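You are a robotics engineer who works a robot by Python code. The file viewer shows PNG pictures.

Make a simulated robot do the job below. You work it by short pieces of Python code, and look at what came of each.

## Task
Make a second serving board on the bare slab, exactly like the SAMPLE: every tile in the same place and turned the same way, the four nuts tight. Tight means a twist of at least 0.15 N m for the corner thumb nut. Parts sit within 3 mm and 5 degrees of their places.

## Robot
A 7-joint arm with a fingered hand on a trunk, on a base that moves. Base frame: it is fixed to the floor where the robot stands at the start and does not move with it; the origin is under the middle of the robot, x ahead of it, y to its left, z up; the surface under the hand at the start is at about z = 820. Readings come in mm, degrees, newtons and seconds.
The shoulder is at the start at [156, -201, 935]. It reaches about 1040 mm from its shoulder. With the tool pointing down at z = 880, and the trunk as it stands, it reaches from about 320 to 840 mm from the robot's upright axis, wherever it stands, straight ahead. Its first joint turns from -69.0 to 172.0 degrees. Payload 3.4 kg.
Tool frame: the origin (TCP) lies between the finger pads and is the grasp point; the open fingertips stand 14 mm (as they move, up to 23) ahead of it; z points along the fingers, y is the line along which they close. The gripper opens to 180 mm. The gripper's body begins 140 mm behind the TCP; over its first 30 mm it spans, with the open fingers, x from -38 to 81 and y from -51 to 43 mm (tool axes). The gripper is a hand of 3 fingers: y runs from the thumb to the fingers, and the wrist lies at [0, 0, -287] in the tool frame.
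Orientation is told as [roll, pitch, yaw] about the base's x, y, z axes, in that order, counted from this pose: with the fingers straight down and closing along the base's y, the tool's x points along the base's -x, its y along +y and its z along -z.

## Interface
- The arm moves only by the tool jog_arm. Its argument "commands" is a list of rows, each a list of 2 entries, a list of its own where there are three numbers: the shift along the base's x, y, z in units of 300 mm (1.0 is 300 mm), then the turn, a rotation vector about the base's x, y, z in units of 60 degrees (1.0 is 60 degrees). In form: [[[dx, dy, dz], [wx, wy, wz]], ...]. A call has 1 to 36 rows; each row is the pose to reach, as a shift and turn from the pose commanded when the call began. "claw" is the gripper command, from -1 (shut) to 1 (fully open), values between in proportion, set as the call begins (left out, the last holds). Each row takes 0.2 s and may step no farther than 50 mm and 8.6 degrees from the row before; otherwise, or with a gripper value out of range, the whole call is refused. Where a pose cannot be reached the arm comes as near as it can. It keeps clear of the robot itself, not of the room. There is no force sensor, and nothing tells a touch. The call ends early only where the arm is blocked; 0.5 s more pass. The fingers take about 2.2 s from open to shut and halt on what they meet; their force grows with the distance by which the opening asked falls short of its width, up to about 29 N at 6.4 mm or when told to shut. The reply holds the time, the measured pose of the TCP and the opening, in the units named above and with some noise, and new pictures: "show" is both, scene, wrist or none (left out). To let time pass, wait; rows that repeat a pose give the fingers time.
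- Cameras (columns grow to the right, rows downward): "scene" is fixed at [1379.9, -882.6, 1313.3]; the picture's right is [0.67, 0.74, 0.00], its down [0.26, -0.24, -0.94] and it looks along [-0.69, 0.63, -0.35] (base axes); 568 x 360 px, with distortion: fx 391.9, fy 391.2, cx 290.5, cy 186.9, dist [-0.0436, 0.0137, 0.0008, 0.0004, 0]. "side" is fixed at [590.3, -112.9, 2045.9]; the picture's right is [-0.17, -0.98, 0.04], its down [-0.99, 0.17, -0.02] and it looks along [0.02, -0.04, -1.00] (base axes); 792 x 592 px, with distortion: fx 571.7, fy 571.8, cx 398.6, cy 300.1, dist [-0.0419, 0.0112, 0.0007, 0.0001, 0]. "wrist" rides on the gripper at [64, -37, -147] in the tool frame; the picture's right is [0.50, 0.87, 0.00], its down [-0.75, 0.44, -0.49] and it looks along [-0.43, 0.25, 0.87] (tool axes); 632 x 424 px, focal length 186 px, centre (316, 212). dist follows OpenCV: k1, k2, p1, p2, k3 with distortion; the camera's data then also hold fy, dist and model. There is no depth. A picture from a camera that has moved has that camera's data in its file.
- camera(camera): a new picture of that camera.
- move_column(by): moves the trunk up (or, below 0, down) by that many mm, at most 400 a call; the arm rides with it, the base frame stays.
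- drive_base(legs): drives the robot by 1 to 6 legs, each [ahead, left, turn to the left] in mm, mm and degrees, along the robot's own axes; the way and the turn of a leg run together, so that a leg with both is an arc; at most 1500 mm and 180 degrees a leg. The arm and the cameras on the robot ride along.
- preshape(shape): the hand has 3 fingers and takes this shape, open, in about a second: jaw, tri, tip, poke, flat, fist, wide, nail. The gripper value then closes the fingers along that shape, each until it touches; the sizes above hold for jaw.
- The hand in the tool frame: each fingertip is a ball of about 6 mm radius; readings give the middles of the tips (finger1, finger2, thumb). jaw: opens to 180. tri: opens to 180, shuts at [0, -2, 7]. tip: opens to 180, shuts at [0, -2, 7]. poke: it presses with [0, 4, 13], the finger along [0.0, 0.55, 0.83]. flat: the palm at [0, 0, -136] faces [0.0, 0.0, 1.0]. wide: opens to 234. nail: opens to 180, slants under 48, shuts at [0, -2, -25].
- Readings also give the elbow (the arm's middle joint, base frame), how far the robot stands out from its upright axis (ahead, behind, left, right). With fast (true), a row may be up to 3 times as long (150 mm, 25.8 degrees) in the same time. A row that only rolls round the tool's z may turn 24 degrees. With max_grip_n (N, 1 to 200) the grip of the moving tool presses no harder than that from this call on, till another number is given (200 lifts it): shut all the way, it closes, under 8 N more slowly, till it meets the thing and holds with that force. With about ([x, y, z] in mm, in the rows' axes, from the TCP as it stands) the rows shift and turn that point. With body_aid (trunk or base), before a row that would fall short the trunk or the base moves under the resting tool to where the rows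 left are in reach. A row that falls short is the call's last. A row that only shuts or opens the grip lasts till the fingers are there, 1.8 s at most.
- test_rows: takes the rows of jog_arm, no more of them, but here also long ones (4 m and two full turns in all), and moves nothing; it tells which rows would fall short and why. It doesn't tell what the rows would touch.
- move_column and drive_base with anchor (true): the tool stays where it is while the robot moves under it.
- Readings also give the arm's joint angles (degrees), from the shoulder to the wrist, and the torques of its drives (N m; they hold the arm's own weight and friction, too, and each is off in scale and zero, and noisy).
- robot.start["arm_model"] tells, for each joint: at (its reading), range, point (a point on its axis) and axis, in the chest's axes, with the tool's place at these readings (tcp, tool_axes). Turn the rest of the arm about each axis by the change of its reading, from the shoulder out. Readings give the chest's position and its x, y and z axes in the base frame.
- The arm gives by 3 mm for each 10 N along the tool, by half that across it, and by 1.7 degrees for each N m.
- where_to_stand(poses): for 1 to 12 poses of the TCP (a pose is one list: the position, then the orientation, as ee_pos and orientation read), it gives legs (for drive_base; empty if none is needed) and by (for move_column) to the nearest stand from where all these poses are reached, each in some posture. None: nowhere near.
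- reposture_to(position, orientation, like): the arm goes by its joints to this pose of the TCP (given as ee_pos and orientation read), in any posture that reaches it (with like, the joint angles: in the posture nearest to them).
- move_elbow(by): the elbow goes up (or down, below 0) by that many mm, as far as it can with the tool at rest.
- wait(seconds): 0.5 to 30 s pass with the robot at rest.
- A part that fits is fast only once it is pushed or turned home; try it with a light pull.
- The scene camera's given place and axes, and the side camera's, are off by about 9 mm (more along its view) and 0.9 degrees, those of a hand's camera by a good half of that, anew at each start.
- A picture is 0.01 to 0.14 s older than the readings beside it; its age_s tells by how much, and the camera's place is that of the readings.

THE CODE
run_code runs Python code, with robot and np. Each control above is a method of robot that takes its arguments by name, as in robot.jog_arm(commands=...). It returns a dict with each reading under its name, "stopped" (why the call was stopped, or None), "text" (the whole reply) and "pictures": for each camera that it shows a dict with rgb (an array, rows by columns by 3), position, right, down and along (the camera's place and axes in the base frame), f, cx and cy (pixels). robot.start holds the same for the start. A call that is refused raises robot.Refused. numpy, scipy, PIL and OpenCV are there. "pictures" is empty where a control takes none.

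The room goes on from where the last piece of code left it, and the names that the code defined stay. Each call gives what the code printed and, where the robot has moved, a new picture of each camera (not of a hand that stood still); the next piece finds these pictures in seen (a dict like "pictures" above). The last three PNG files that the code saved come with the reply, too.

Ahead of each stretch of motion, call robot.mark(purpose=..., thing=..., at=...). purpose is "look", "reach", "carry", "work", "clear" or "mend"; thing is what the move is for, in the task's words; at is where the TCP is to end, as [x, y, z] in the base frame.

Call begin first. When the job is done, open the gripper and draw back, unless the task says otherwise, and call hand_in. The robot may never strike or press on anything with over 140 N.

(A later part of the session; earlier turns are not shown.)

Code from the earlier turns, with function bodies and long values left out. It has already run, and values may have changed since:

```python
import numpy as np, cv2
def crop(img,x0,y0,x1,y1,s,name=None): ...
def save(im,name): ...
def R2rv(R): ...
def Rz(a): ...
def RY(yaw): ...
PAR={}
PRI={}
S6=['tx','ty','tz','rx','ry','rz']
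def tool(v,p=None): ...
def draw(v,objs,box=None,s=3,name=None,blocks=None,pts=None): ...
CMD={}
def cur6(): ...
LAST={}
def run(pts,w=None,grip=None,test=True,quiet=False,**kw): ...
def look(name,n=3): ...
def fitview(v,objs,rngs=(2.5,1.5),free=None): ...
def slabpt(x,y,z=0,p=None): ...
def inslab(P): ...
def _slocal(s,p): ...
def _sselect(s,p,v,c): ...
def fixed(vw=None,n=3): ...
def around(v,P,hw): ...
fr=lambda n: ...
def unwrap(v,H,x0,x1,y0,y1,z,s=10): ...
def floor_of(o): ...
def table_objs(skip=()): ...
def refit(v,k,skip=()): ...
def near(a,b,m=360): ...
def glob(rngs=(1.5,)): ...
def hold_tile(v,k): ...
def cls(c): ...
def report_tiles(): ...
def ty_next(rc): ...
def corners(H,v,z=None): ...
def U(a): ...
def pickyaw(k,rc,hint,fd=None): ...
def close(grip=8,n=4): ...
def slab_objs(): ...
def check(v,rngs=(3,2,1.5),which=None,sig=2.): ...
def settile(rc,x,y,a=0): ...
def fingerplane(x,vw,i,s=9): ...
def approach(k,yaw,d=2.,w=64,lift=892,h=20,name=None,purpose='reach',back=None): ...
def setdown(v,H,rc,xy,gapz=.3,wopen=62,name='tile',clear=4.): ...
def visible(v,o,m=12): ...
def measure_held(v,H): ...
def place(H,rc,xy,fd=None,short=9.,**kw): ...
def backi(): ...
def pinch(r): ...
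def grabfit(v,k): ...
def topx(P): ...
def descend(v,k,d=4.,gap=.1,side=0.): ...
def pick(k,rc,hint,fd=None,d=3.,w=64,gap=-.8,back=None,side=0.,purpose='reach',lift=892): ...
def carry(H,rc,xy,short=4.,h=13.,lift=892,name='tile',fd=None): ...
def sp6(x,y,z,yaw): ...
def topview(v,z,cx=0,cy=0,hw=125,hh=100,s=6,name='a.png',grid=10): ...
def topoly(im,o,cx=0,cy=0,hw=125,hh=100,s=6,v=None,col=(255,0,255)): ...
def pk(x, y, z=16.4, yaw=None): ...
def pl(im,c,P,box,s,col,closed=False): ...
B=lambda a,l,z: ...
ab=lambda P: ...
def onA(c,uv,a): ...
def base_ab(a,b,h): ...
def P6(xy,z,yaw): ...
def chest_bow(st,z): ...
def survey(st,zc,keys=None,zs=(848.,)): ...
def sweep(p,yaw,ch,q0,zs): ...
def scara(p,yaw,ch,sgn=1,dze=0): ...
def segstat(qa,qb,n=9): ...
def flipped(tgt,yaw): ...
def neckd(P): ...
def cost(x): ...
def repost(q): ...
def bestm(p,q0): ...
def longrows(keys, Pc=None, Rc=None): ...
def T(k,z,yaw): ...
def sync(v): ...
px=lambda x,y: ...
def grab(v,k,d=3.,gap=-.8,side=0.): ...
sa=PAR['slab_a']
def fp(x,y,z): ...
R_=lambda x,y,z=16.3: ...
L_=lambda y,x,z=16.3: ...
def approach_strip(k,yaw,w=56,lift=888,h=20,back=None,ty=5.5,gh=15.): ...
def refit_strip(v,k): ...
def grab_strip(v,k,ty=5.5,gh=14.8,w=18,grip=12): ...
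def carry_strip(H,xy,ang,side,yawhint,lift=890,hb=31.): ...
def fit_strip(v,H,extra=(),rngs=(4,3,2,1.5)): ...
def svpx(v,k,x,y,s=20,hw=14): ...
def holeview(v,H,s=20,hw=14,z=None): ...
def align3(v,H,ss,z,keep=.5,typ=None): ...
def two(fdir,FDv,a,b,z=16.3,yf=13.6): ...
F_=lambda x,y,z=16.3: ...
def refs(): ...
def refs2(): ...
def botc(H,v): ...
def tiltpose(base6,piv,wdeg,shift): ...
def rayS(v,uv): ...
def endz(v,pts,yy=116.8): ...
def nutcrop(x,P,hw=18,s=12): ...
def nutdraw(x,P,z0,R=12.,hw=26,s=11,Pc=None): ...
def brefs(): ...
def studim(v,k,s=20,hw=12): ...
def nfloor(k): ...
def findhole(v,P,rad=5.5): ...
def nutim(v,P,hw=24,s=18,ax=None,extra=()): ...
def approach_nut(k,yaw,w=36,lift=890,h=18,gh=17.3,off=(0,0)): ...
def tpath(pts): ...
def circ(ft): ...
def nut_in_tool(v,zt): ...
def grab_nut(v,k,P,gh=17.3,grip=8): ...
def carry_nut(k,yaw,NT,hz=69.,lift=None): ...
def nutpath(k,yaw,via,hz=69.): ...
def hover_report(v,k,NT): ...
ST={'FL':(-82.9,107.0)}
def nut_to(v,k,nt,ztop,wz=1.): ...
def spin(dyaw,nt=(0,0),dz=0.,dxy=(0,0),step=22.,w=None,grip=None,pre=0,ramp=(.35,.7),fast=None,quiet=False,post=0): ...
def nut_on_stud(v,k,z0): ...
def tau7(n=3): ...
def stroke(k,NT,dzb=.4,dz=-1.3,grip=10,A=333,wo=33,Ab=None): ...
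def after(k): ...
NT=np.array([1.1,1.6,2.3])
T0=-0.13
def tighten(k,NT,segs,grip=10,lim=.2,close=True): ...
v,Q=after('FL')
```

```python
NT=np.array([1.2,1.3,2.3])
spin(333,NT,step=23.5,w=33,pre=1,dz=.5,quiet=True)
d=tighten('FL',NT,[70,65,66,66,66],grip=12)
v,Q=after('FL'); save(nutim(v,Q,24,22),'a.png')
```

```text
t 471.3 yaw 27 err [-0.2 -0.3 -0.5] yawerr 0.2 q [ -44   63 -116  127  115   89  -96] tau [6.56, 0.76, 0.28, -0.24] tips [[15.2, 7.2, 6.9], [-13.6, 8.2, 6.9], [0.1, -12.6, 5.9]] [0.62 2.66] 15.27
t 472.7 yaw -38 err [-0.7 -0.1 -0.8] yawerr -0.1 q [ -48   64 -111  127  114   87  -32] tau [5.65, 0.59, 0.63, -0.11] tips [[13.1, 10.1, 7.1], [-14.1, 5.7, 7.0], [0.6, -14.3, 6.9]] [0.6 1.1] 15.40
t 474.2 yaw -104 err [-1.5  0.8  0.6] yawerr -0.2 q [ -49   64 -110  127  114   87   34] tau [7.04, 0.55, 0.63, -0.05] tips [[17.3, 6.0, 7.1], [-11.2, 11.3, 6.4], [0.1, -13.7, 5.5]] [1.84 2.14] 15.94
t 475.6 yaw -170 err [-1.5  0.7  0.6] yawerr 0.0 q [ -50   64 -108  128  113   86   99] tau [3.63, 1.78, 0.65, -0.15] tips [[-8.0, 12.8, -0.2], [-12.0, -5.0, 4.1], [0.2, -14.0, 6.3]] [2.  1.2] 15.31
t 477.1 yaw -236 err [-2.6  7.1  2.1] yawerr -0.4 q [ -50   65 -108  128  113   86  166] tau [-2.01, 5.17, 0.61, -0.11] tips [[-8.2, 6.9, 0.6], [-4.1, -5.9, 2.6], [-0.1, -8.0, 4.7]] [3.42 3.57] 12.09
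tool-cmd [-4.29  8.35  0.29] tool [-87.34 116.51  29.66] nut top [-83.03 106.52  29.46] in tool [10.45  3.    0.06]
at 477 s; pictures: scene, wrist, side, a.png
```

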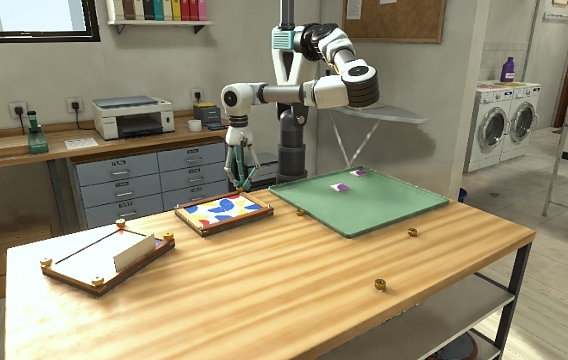

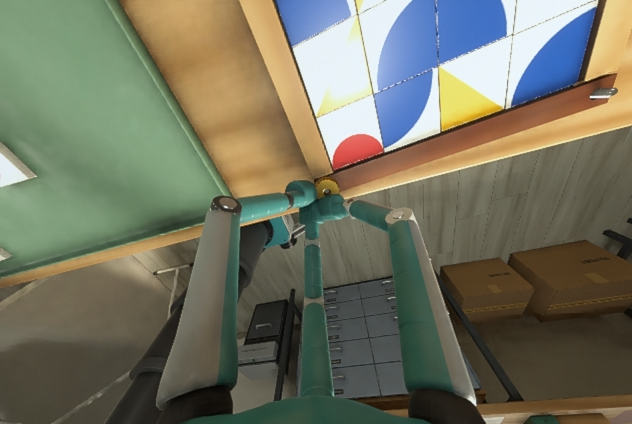

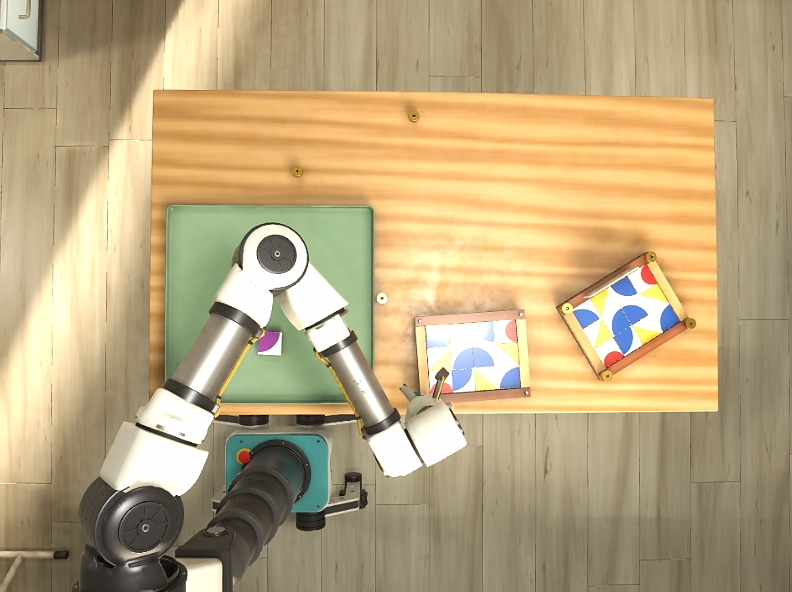

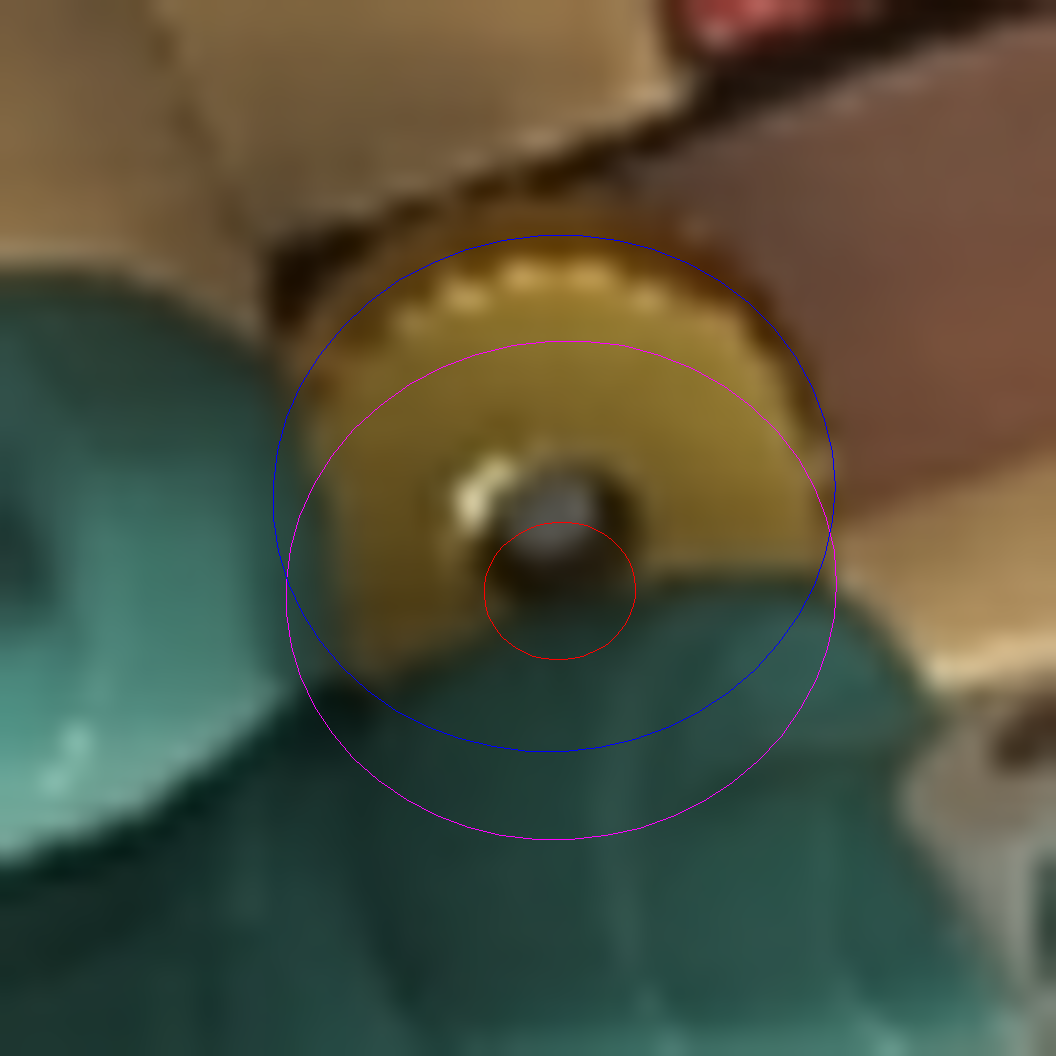

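```python
c=cur6()
robot.mark(purpose='mend',thing='nut',at=[float(c[0]),float(c[1]),float(c[2]+14)])
rows=[c+[-2,5,3,0,0,0],c+[-2,5,8,0,0,0],c+[-1,3,13,0,0,0],c+[0,0,15,0,0,0]]
r=run(rows,w=40,test=False); print(r['fingertips'])
v=look('NFL',4)
for nm in('tx','ty','tz'): PRI[v['name']+'_'+nm]=(0,4.)
PRI[v['name']+'_rz']=(0,1.)
fitview(v,brefs(),(5,4,3,2,1.5)); tp,tR=tool(v); print('tool-cmd',(tp-v['cmd'][:3]).round(2),[round(PAR[v['name']+'_'+s],2) for s in S6])
Q,q,rr=nut_on_stud(v,'FL',26.); print(q.round(2))
save(nutim(v,Q,24,22),'a.png'); draw(v,brefs(),box=[230,0,600,280],s=5,name='b.png')
```

```text
t 478.3 cmd [ 391.3 -168.5  877.5 -236.     0.     0. ] err [ 0.2 -0.1  2. ] [ 0.22  0.03 -0.  ] w 41.2 q [ -52   65 -108  129  112   87  165] tau [-21.16, 7.01, -7.57, 4.83, 0.79, 0.17, -0.23]
[[24.1, 14.4, 7.0], [-23.1, 13.5, 7.2], [-0.1, -27.5, 6.9]]
tool-cmd [-0.94  2.28 -0.5 ] [np.float64(-1.06), np.float64(2.04), np.float64(-2.27), np.float64(-0.03), np.float64(-0.04), np.float64(0.28)]
[-83.04 106.54  25.5 ]
at 478 s; pictures: scene, wrist, side, a.png, b.png
```

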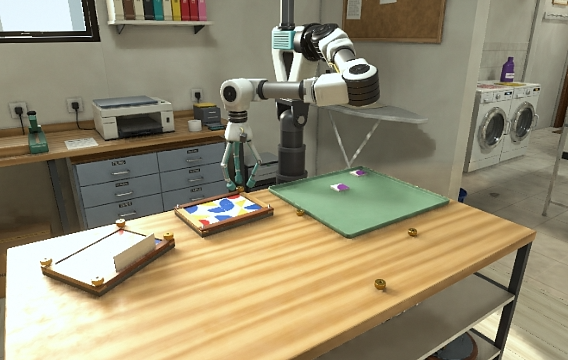

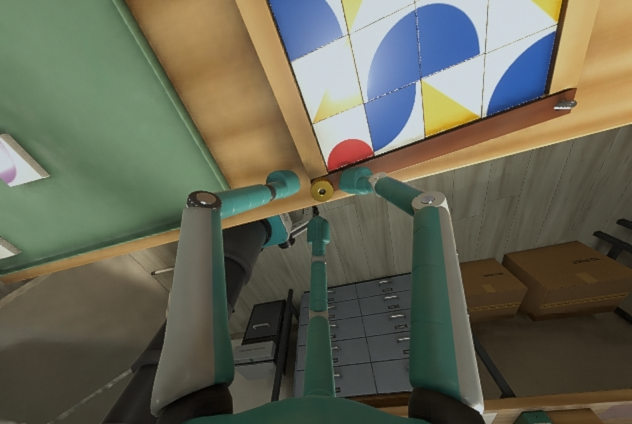

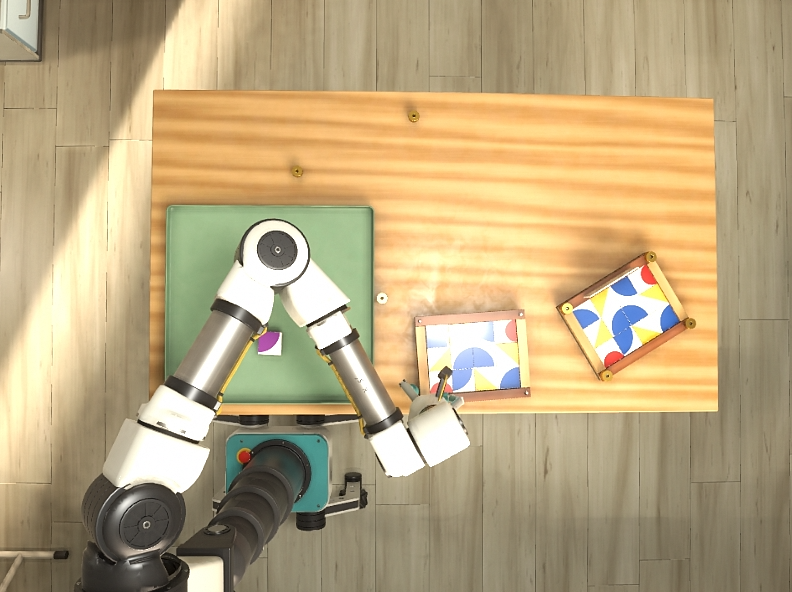

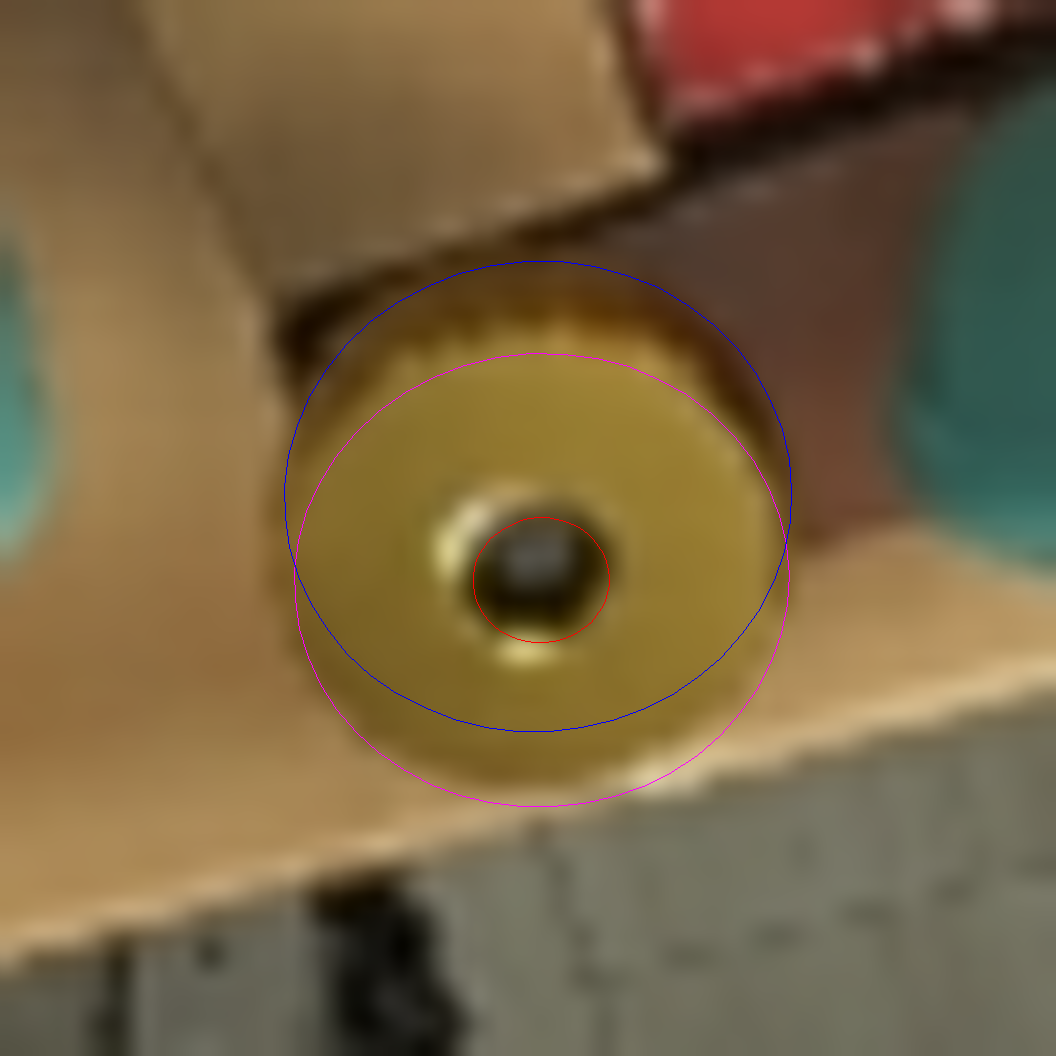

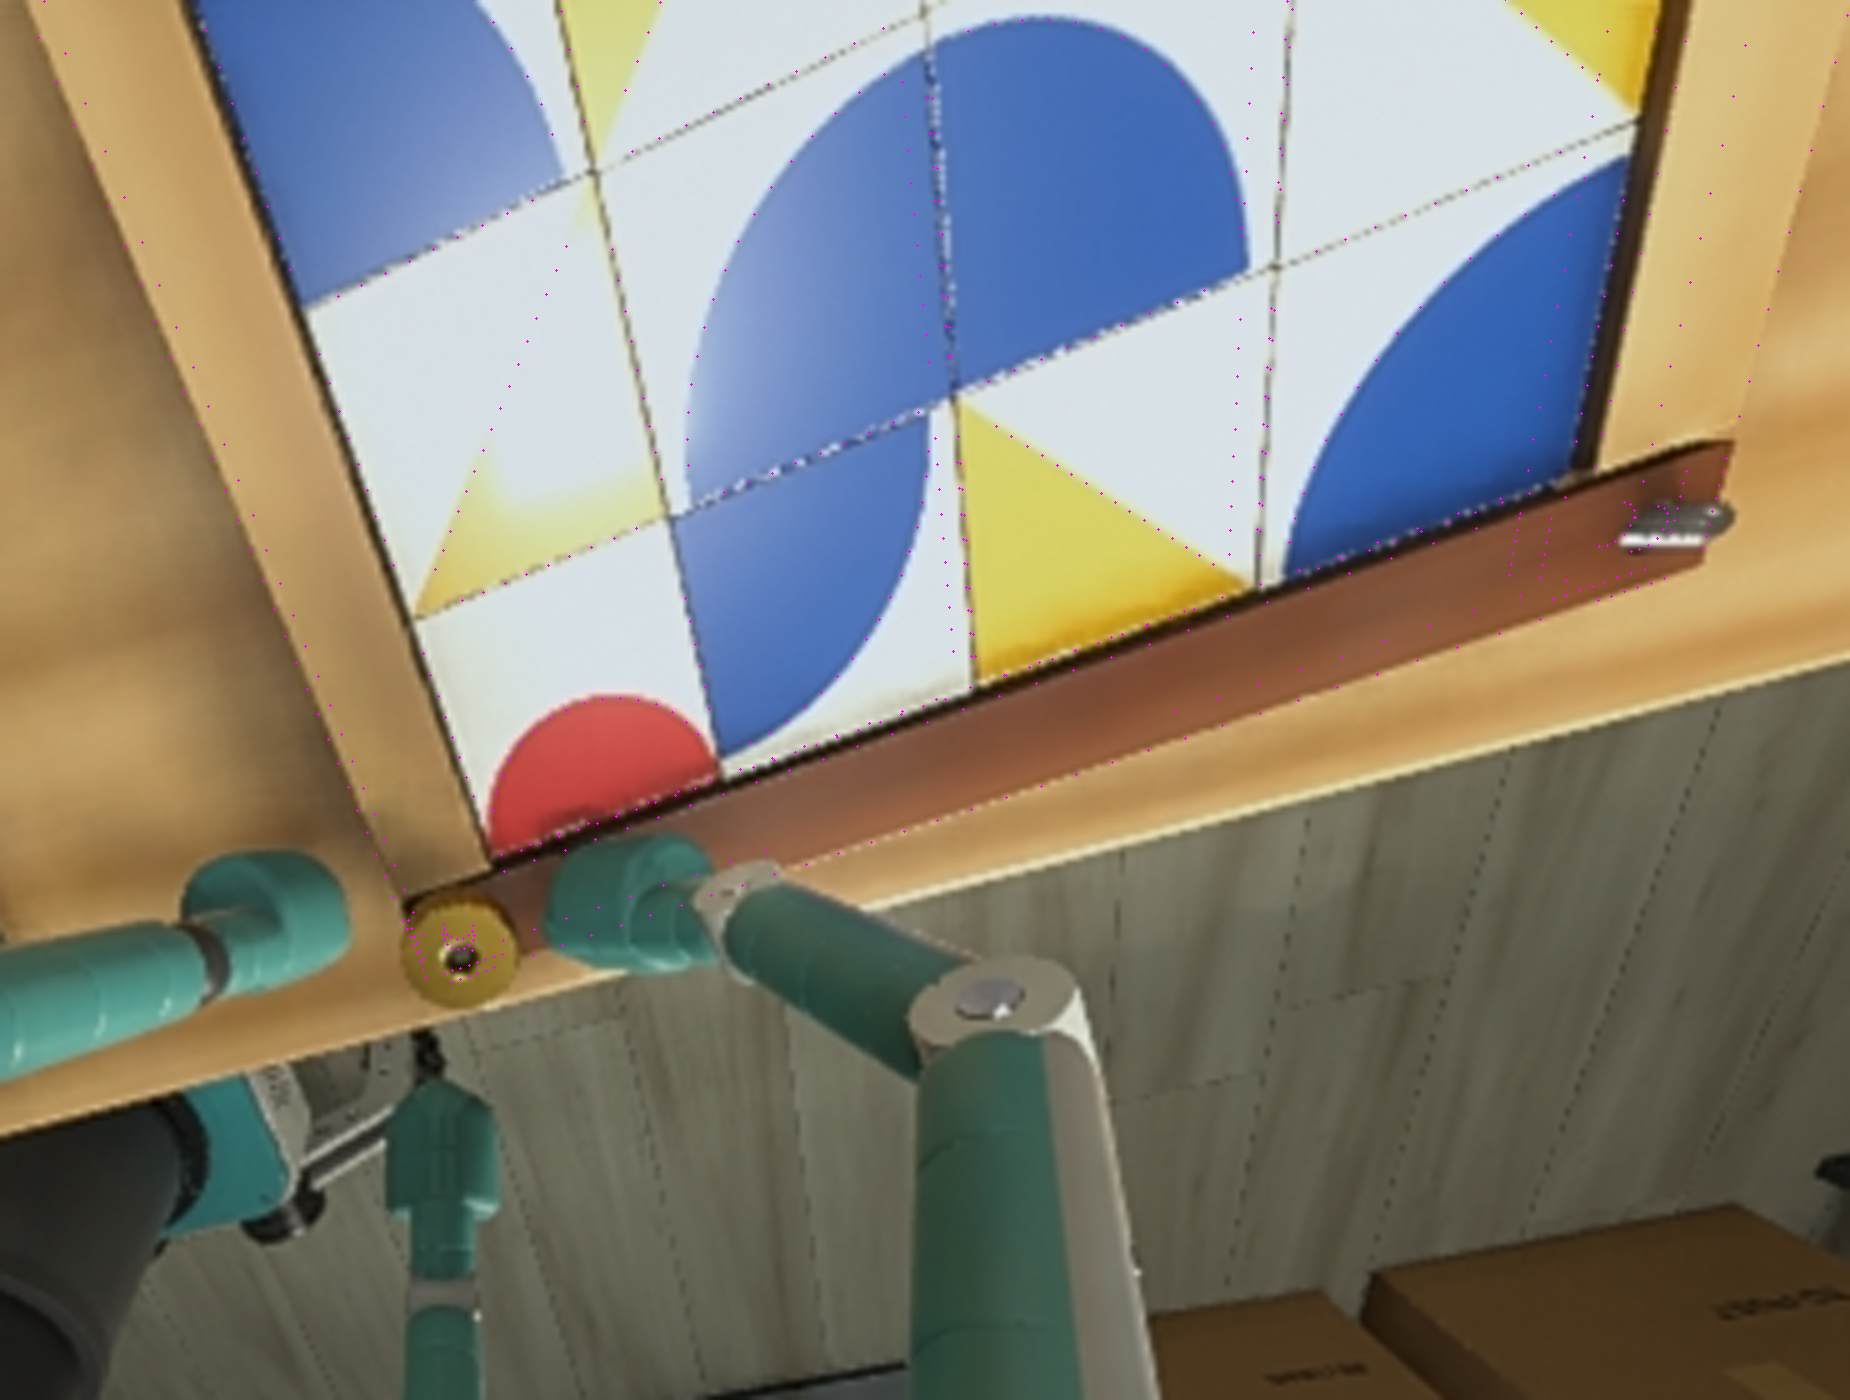

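```python
def shift_board(dx,dy,da=0.,about=None):
    global sa
    c0=np.array([PAR['slab_x'],PAR['slab_y']]) if about is None else np.array(about[:2])
    for n in set(o.n for o in brefs()):
        p=Rz(da)[:2,:2]@(np.array([PAR[n+'_x'],PAR[n+'_y']])-c0)+c0+[dx,dy]; PAR[n+'_x'],PAR[n+'_y']=p; PAR[n+'_a']+=da
        for s in 'xya':
            if n+'_'+s in PRI: PRI[n+'_'+s]=(PAR[n+'_'+s],PRI[n+'_'+s][1])
    sa=PAR['slab_a']
def bfit(v,sg=2.5,rngs=(4,3,2,1.5)):
    for nm in('tx','ty','tz'): PRI[v['name']+'_'+nm]=(0,sg)
    PRI[v['name']+'_rz']=(0,.6)
    fitview(v,brefs(),rngs); tp,tR=tool(v); return tp,tR
shift_board(1.05,-2.1)
tp,tR=bfit(v); print((tp-v['cmd'][:3]).round(2))
ST['FL']=(-82.95,106.7)
NT=np.array([.7,1.2,0]); yaw=-176.; off=np.array([0.,0.2,-1.5])
c=slabpt(*ST['FL'],27.3)-RY(yaw)@NT-off; p=cur6()
robot.mark(purpose='work',thing='nut',at=[float(x) for x in c])
rows=[np.r_[p[:3]+(c-p[:3])*[min(1,f*2),min(1,f*2),f],p[3]+(yaw-p[3])*f,0,0] for f in np.linspace(0,1,9)[1:]]
r=run(rows,w=34)
v=look('NFL',3); tp,tR=bfit(v); print('tool',inslab(tp).round(2),'stud in tool',((slabpt(*ST['FL'],26.2)-tp)@tR).round(2),'tool-cmd',(tp-v['cmd'][:3]).round(2))
print(tau7(4))
save(nutim(v,slabpt(*ST['FL'],26.2),24,22),'a.png')
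```

```text
[ 0.12  0.23 -0.48]
t 480.5 cmd [ 390.7 -171.5  862.  -176.     0.     0. ] err [0.4 0.6 1.2] [ 0.17  0.41 -0.1 ] w 35.3 q [ -48   64 -112  127  114   87  106] tau [-19.82, 8.52, -7.68, 5.76, 0.78, 0.01, -0.26]
tool [-83.51 106.6   27.75] stud in tool [ 0.57 -0.    1.55] tool-cmd [ 0.22 -0.99 -1.05]
[-0.26, -0.2, -0.18, -0.2]
at 482 s; pictures: scene, wrist, side, a.png
```

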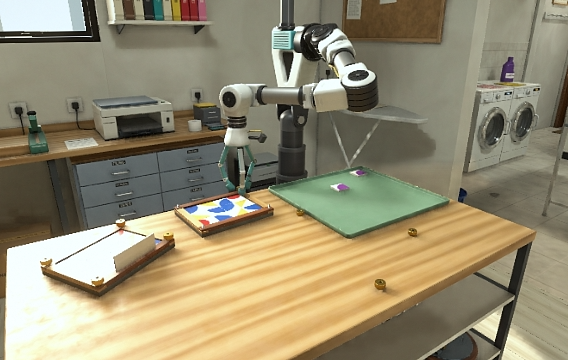

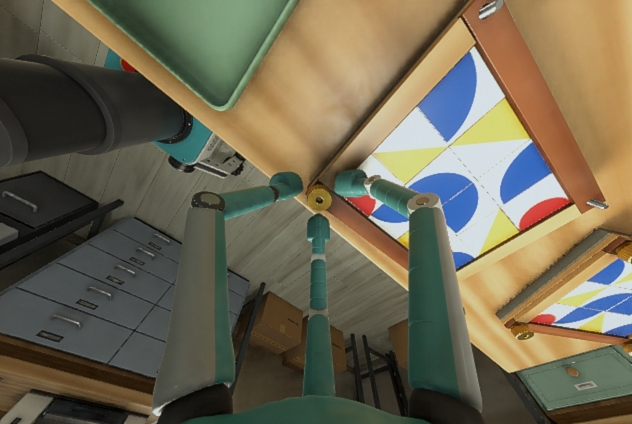

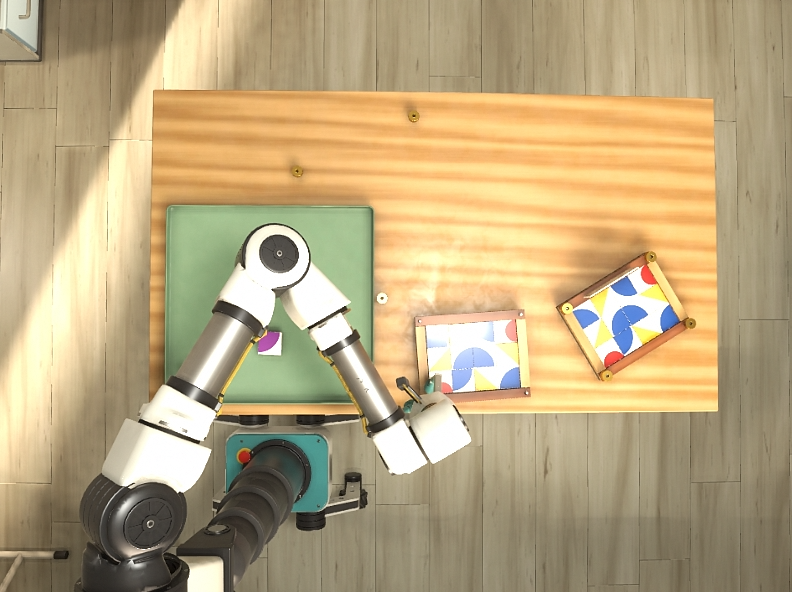

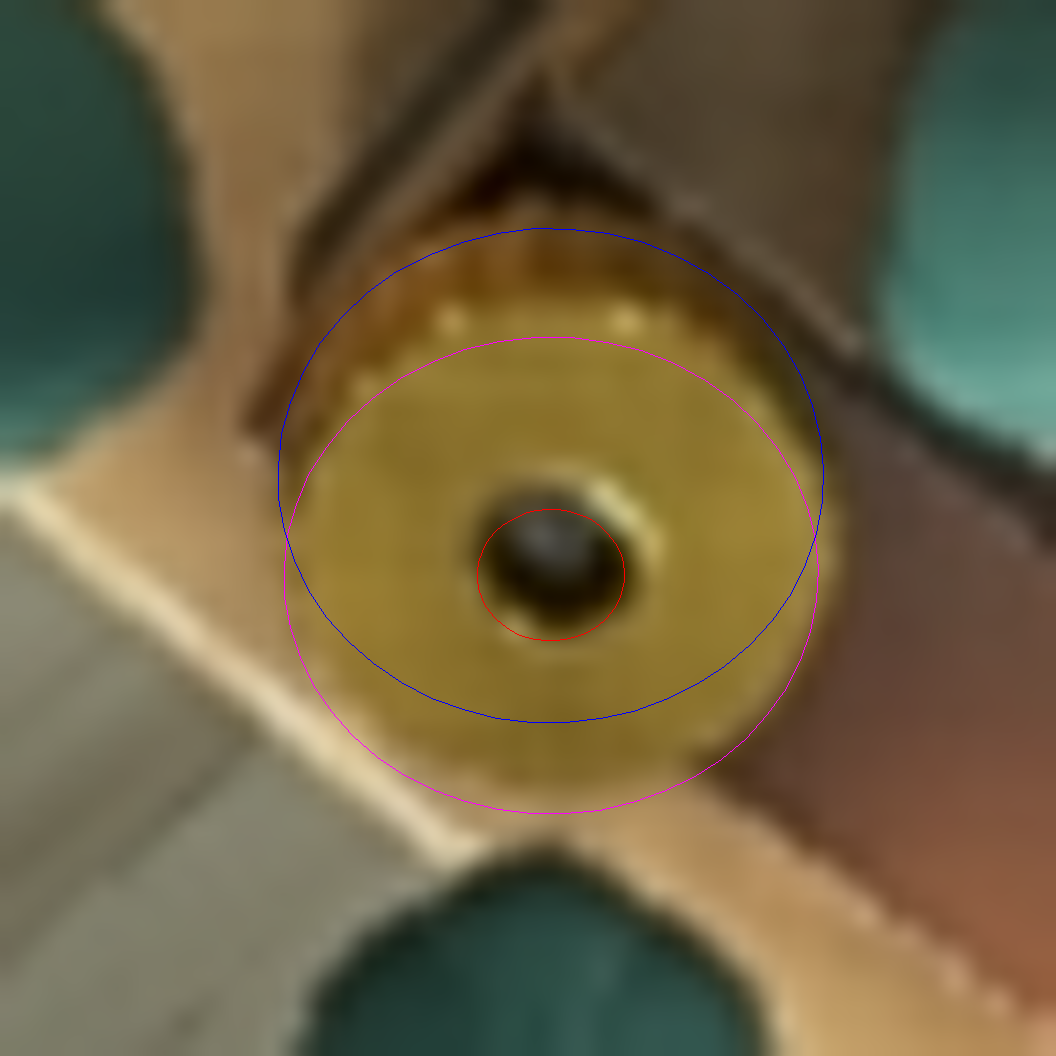

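```python
def lag(ft,c=None):
    f=np.array(ft); c=circ(ft)[0] if c is None else c
    return ((np.degrees(np.arctan2(f[:,1]-c[1],f[:,0]-c[0]))-[30,150,270]+180)%360-180).round(0)
def tang(ft):
    f=np.array(ft)[:,:2]; a=np.radians([30,150,270]); return (f[:,0]*-np.sin(a)+f[:,1]*np.cos(a)).round(1)
def rep(r,T=None):
    c,rad=circ(r['fingertips'])
    print('yaw %.0f'%CMD['yaw'],'err',(np.array(r['ee_pos'])-CMD['p']).round(1),'ye %.1f'%((r['orientation'][2]-CMD['yaw']+180)%360-180),'tau',r['joint torques'][4:],'tips',r['fingertips'],'tang',tang(r['fingertips']),c.round(1),'%.1f'%rad,'' if T is None else ('T',T,round(float(np.mean(T)),3)))
c=cur6(); c[:3]+=RY(CMD['yaw'])@[.7,-.9,.5]
r=run([c]*6,w=10,grip=24,test=False,quiet=True); rep(r,tau7(3))
NT=np.r_[circ(r['fingertips'])[0],0]
for i in range(2):
    r=spin(-5,NT,quiet=True); rep(r,tau7(3))
v=look('NFL',2); crop(v['rgb'],270,160,370,250,14,'a.png');
```

```text
yaw -176 err [ 0.1  0.4 -0.2] ye -0.1 tau [0.93, 0.16, -0.23] tips [[14.2, 7.6, 5.7], [-13.0, 7.6, 6.4], [0.0, -13.4, 5.1]] tang [-0.5 -0.1  0. ] [0.6 1.5] 14.9 ('T', [-0.23, -0.22, -0.23], -0.227)
yaw -181 err [-0.4  0.4 -0.1] ye 0.0 tau [0.89, 0.7, -0.14] tips [[15.4, 7.2, 5.5], [-12.2, 7.3, 5.7], [0.0, -13.4, 5.1]] tang [-1.5 -0.2  0. ] [1.6 1.5] 15.0 ('T', [-0.14, -0.26, -0.15], -0.183)
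yaw -186 err [-0.7  0.6 -0.5] ye 0.0 tau [1.45, 0.46, -0.06] tips [[14.3, 5.2, 6.3], [-10.7, 9.1, 5.9], [0.0, -13.6, 4.9]] tang [-2.6 -2.5  0. ] [0.8 0.6] 14.3 ('T', [-0.06, -0.14, -0.12], -0.107)
at 488 s; pictures: scene, wrist, side, a.png
```

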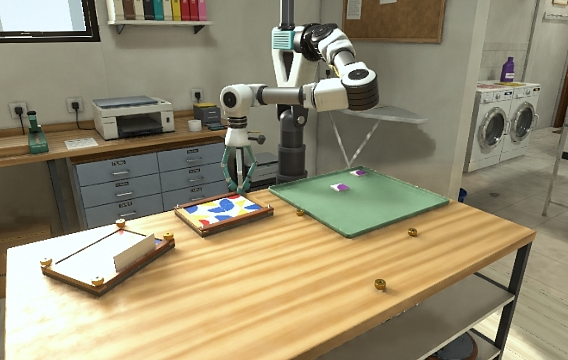

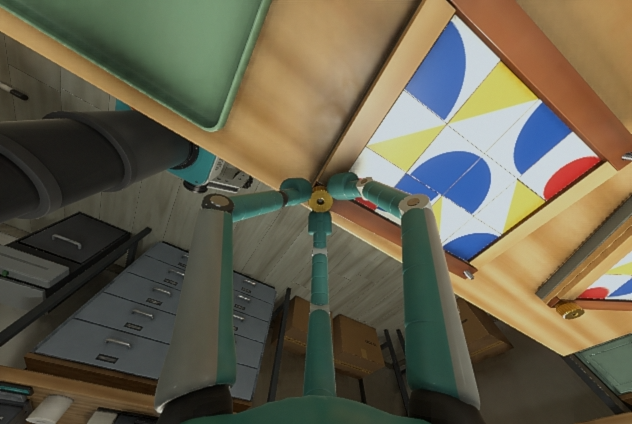

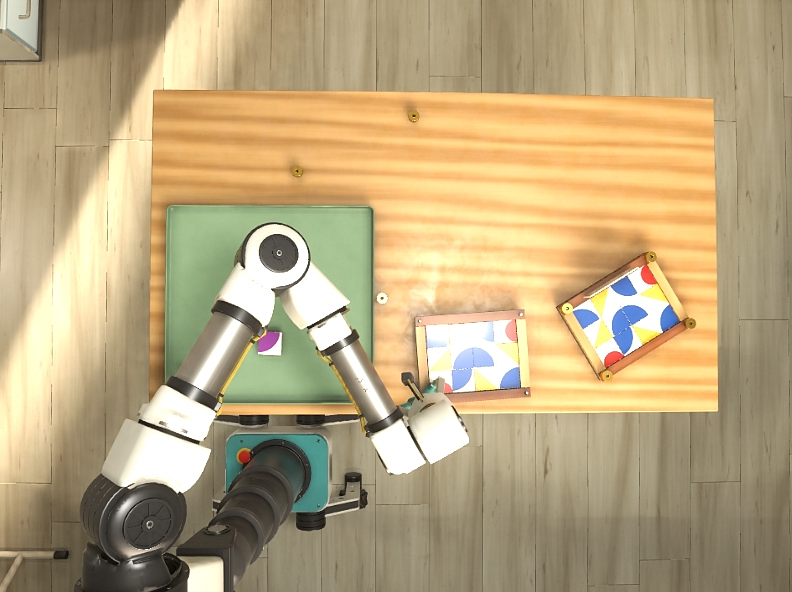

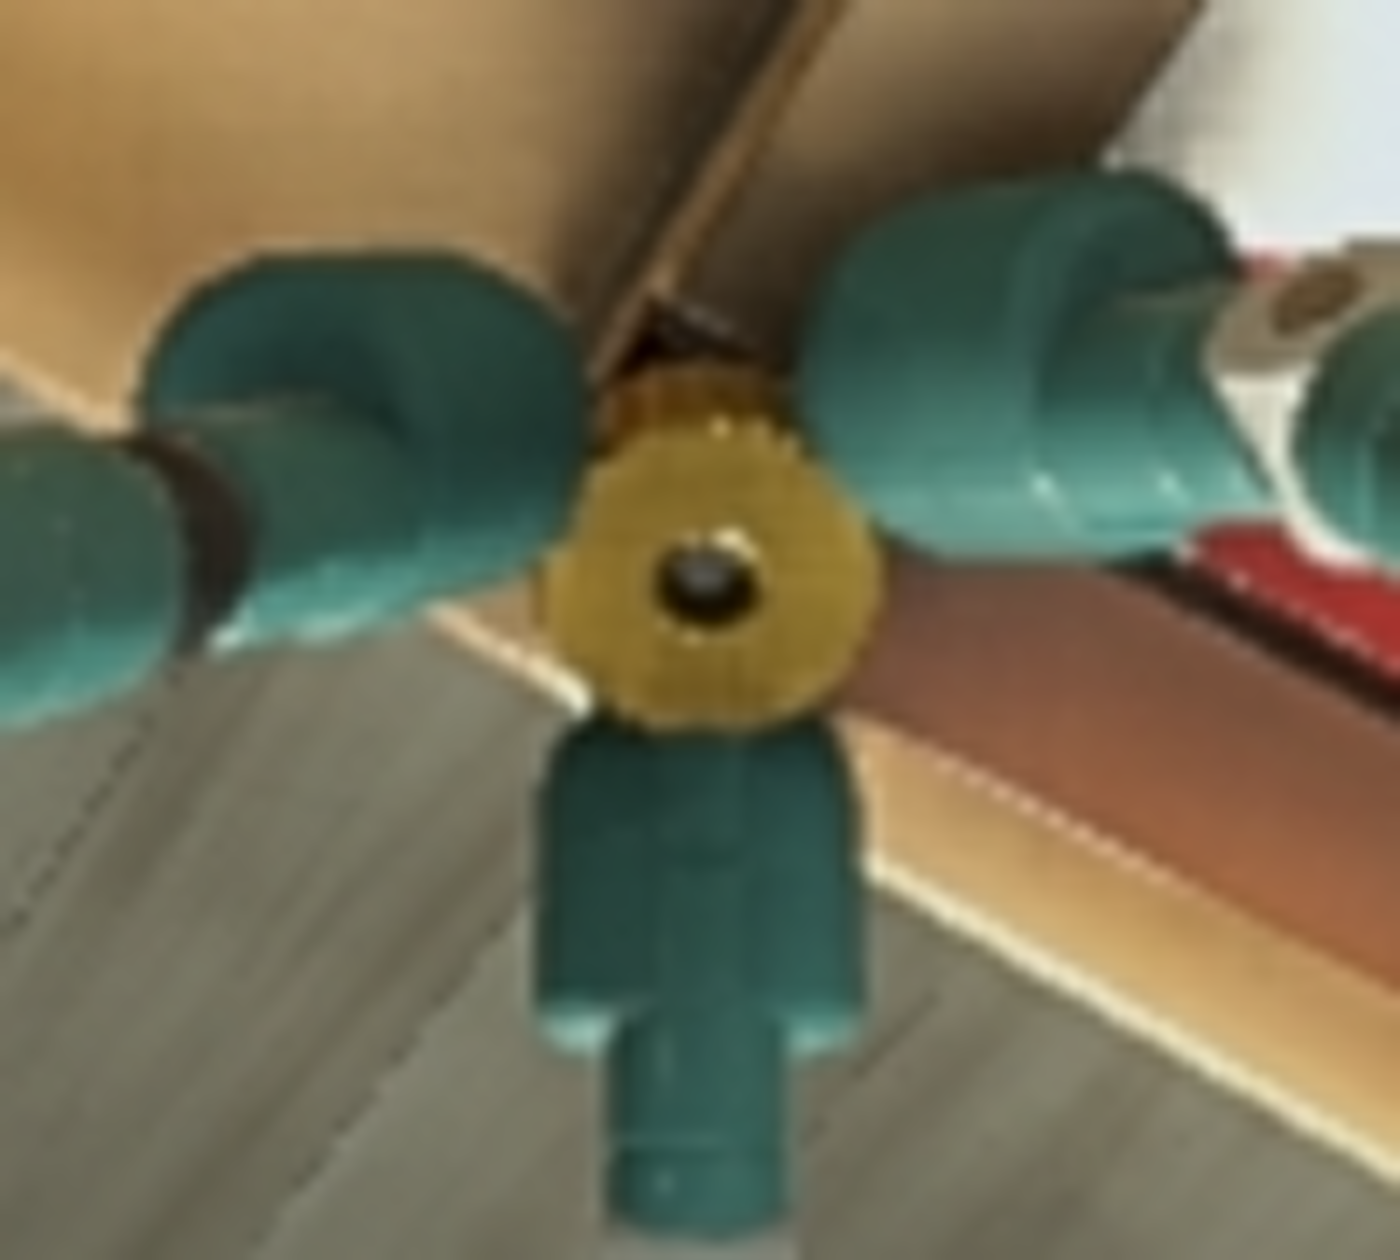

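```python
for i in range(3):
    r=spin(-5,NT,quiet=True); T=tau7(3); rep(r,T)
    if np.mean(T)>0.05 or abs(tang(r['fingertips'])).max()>5.5: break
v=look('NFL',2); crop(v['rgb'],270,160,370,250,14,'a.png');
```

```text
yaw -191 err [-0.5  0.4 -0.4] ye 0.5 tau [1.47, 0.13, 0.13] tips [[14.9, 5.9, 5.7], [-11.1, 9.1, 6.7], [0.0, -13.6, 4.9]] tang [-2.3 -2.3  0. ] [1.1 1. ] 14.6 ('T', [0.13, 0.02, 0.03], 0.06)
at 490 s; pictures: scene, wrist, side, a.png
```

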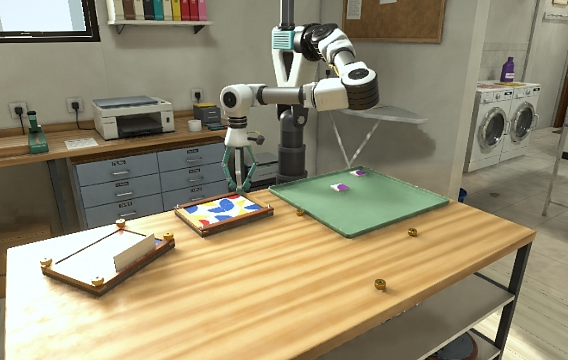

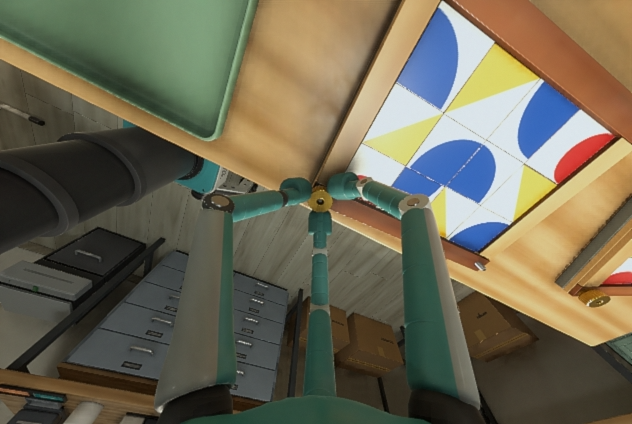

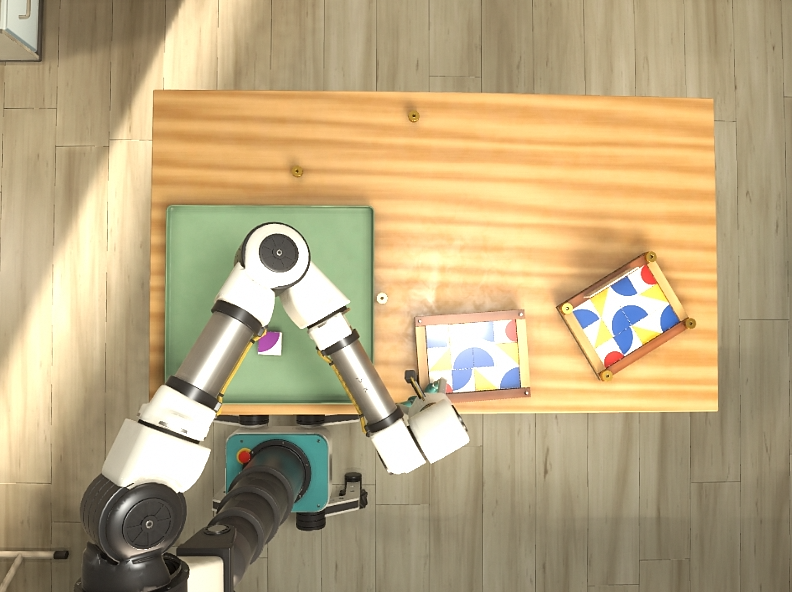

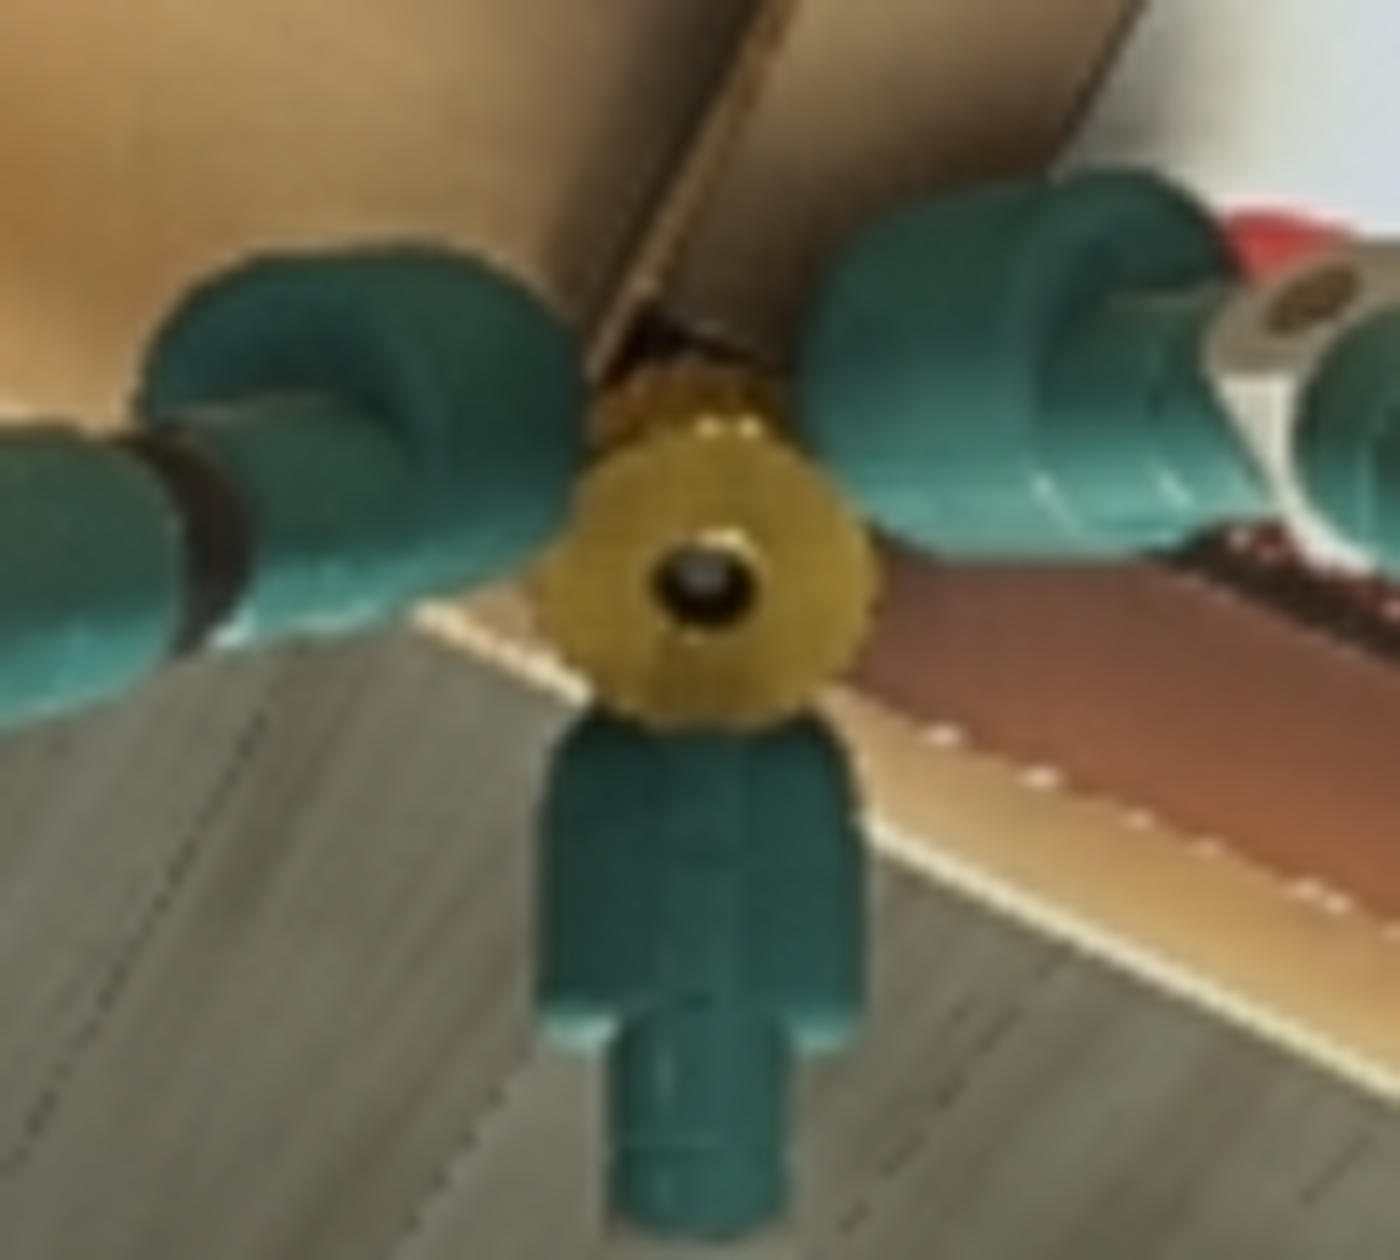

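```python
r=spin(-3,NT,quiet=True); T=tau7(4); rep(r,T)
v=look('NFL',2); tp,tR=bfit(v); print((tp-v['cmd'][:3]).round(2),np.degrees(R2rv(tR@RY(CMD['yaw']).T)).round(2)); crop(v['rgb'],270,160,370,250,14,'a.png');
```

```text
yaw -194 err [-0.3  0.5 -0.3] ye 0.5 tau [0.74, 0.07, 0.07] tips [[13.8, 7.2, 6.3], [-12.0, 8.5, 5.5], [0.0, -13.6, 4.9]] tang [-0.7 -1.4  0. ] [0.6 1. ] 14.6 ('T', [0.07, 0.03, 0.09, 0.07], 0.065)
[-0.39 -0.88 -1.88] [-0.02  0.07  0.72]
at 492 s; pictures: scene, wrist, side, a.png
```

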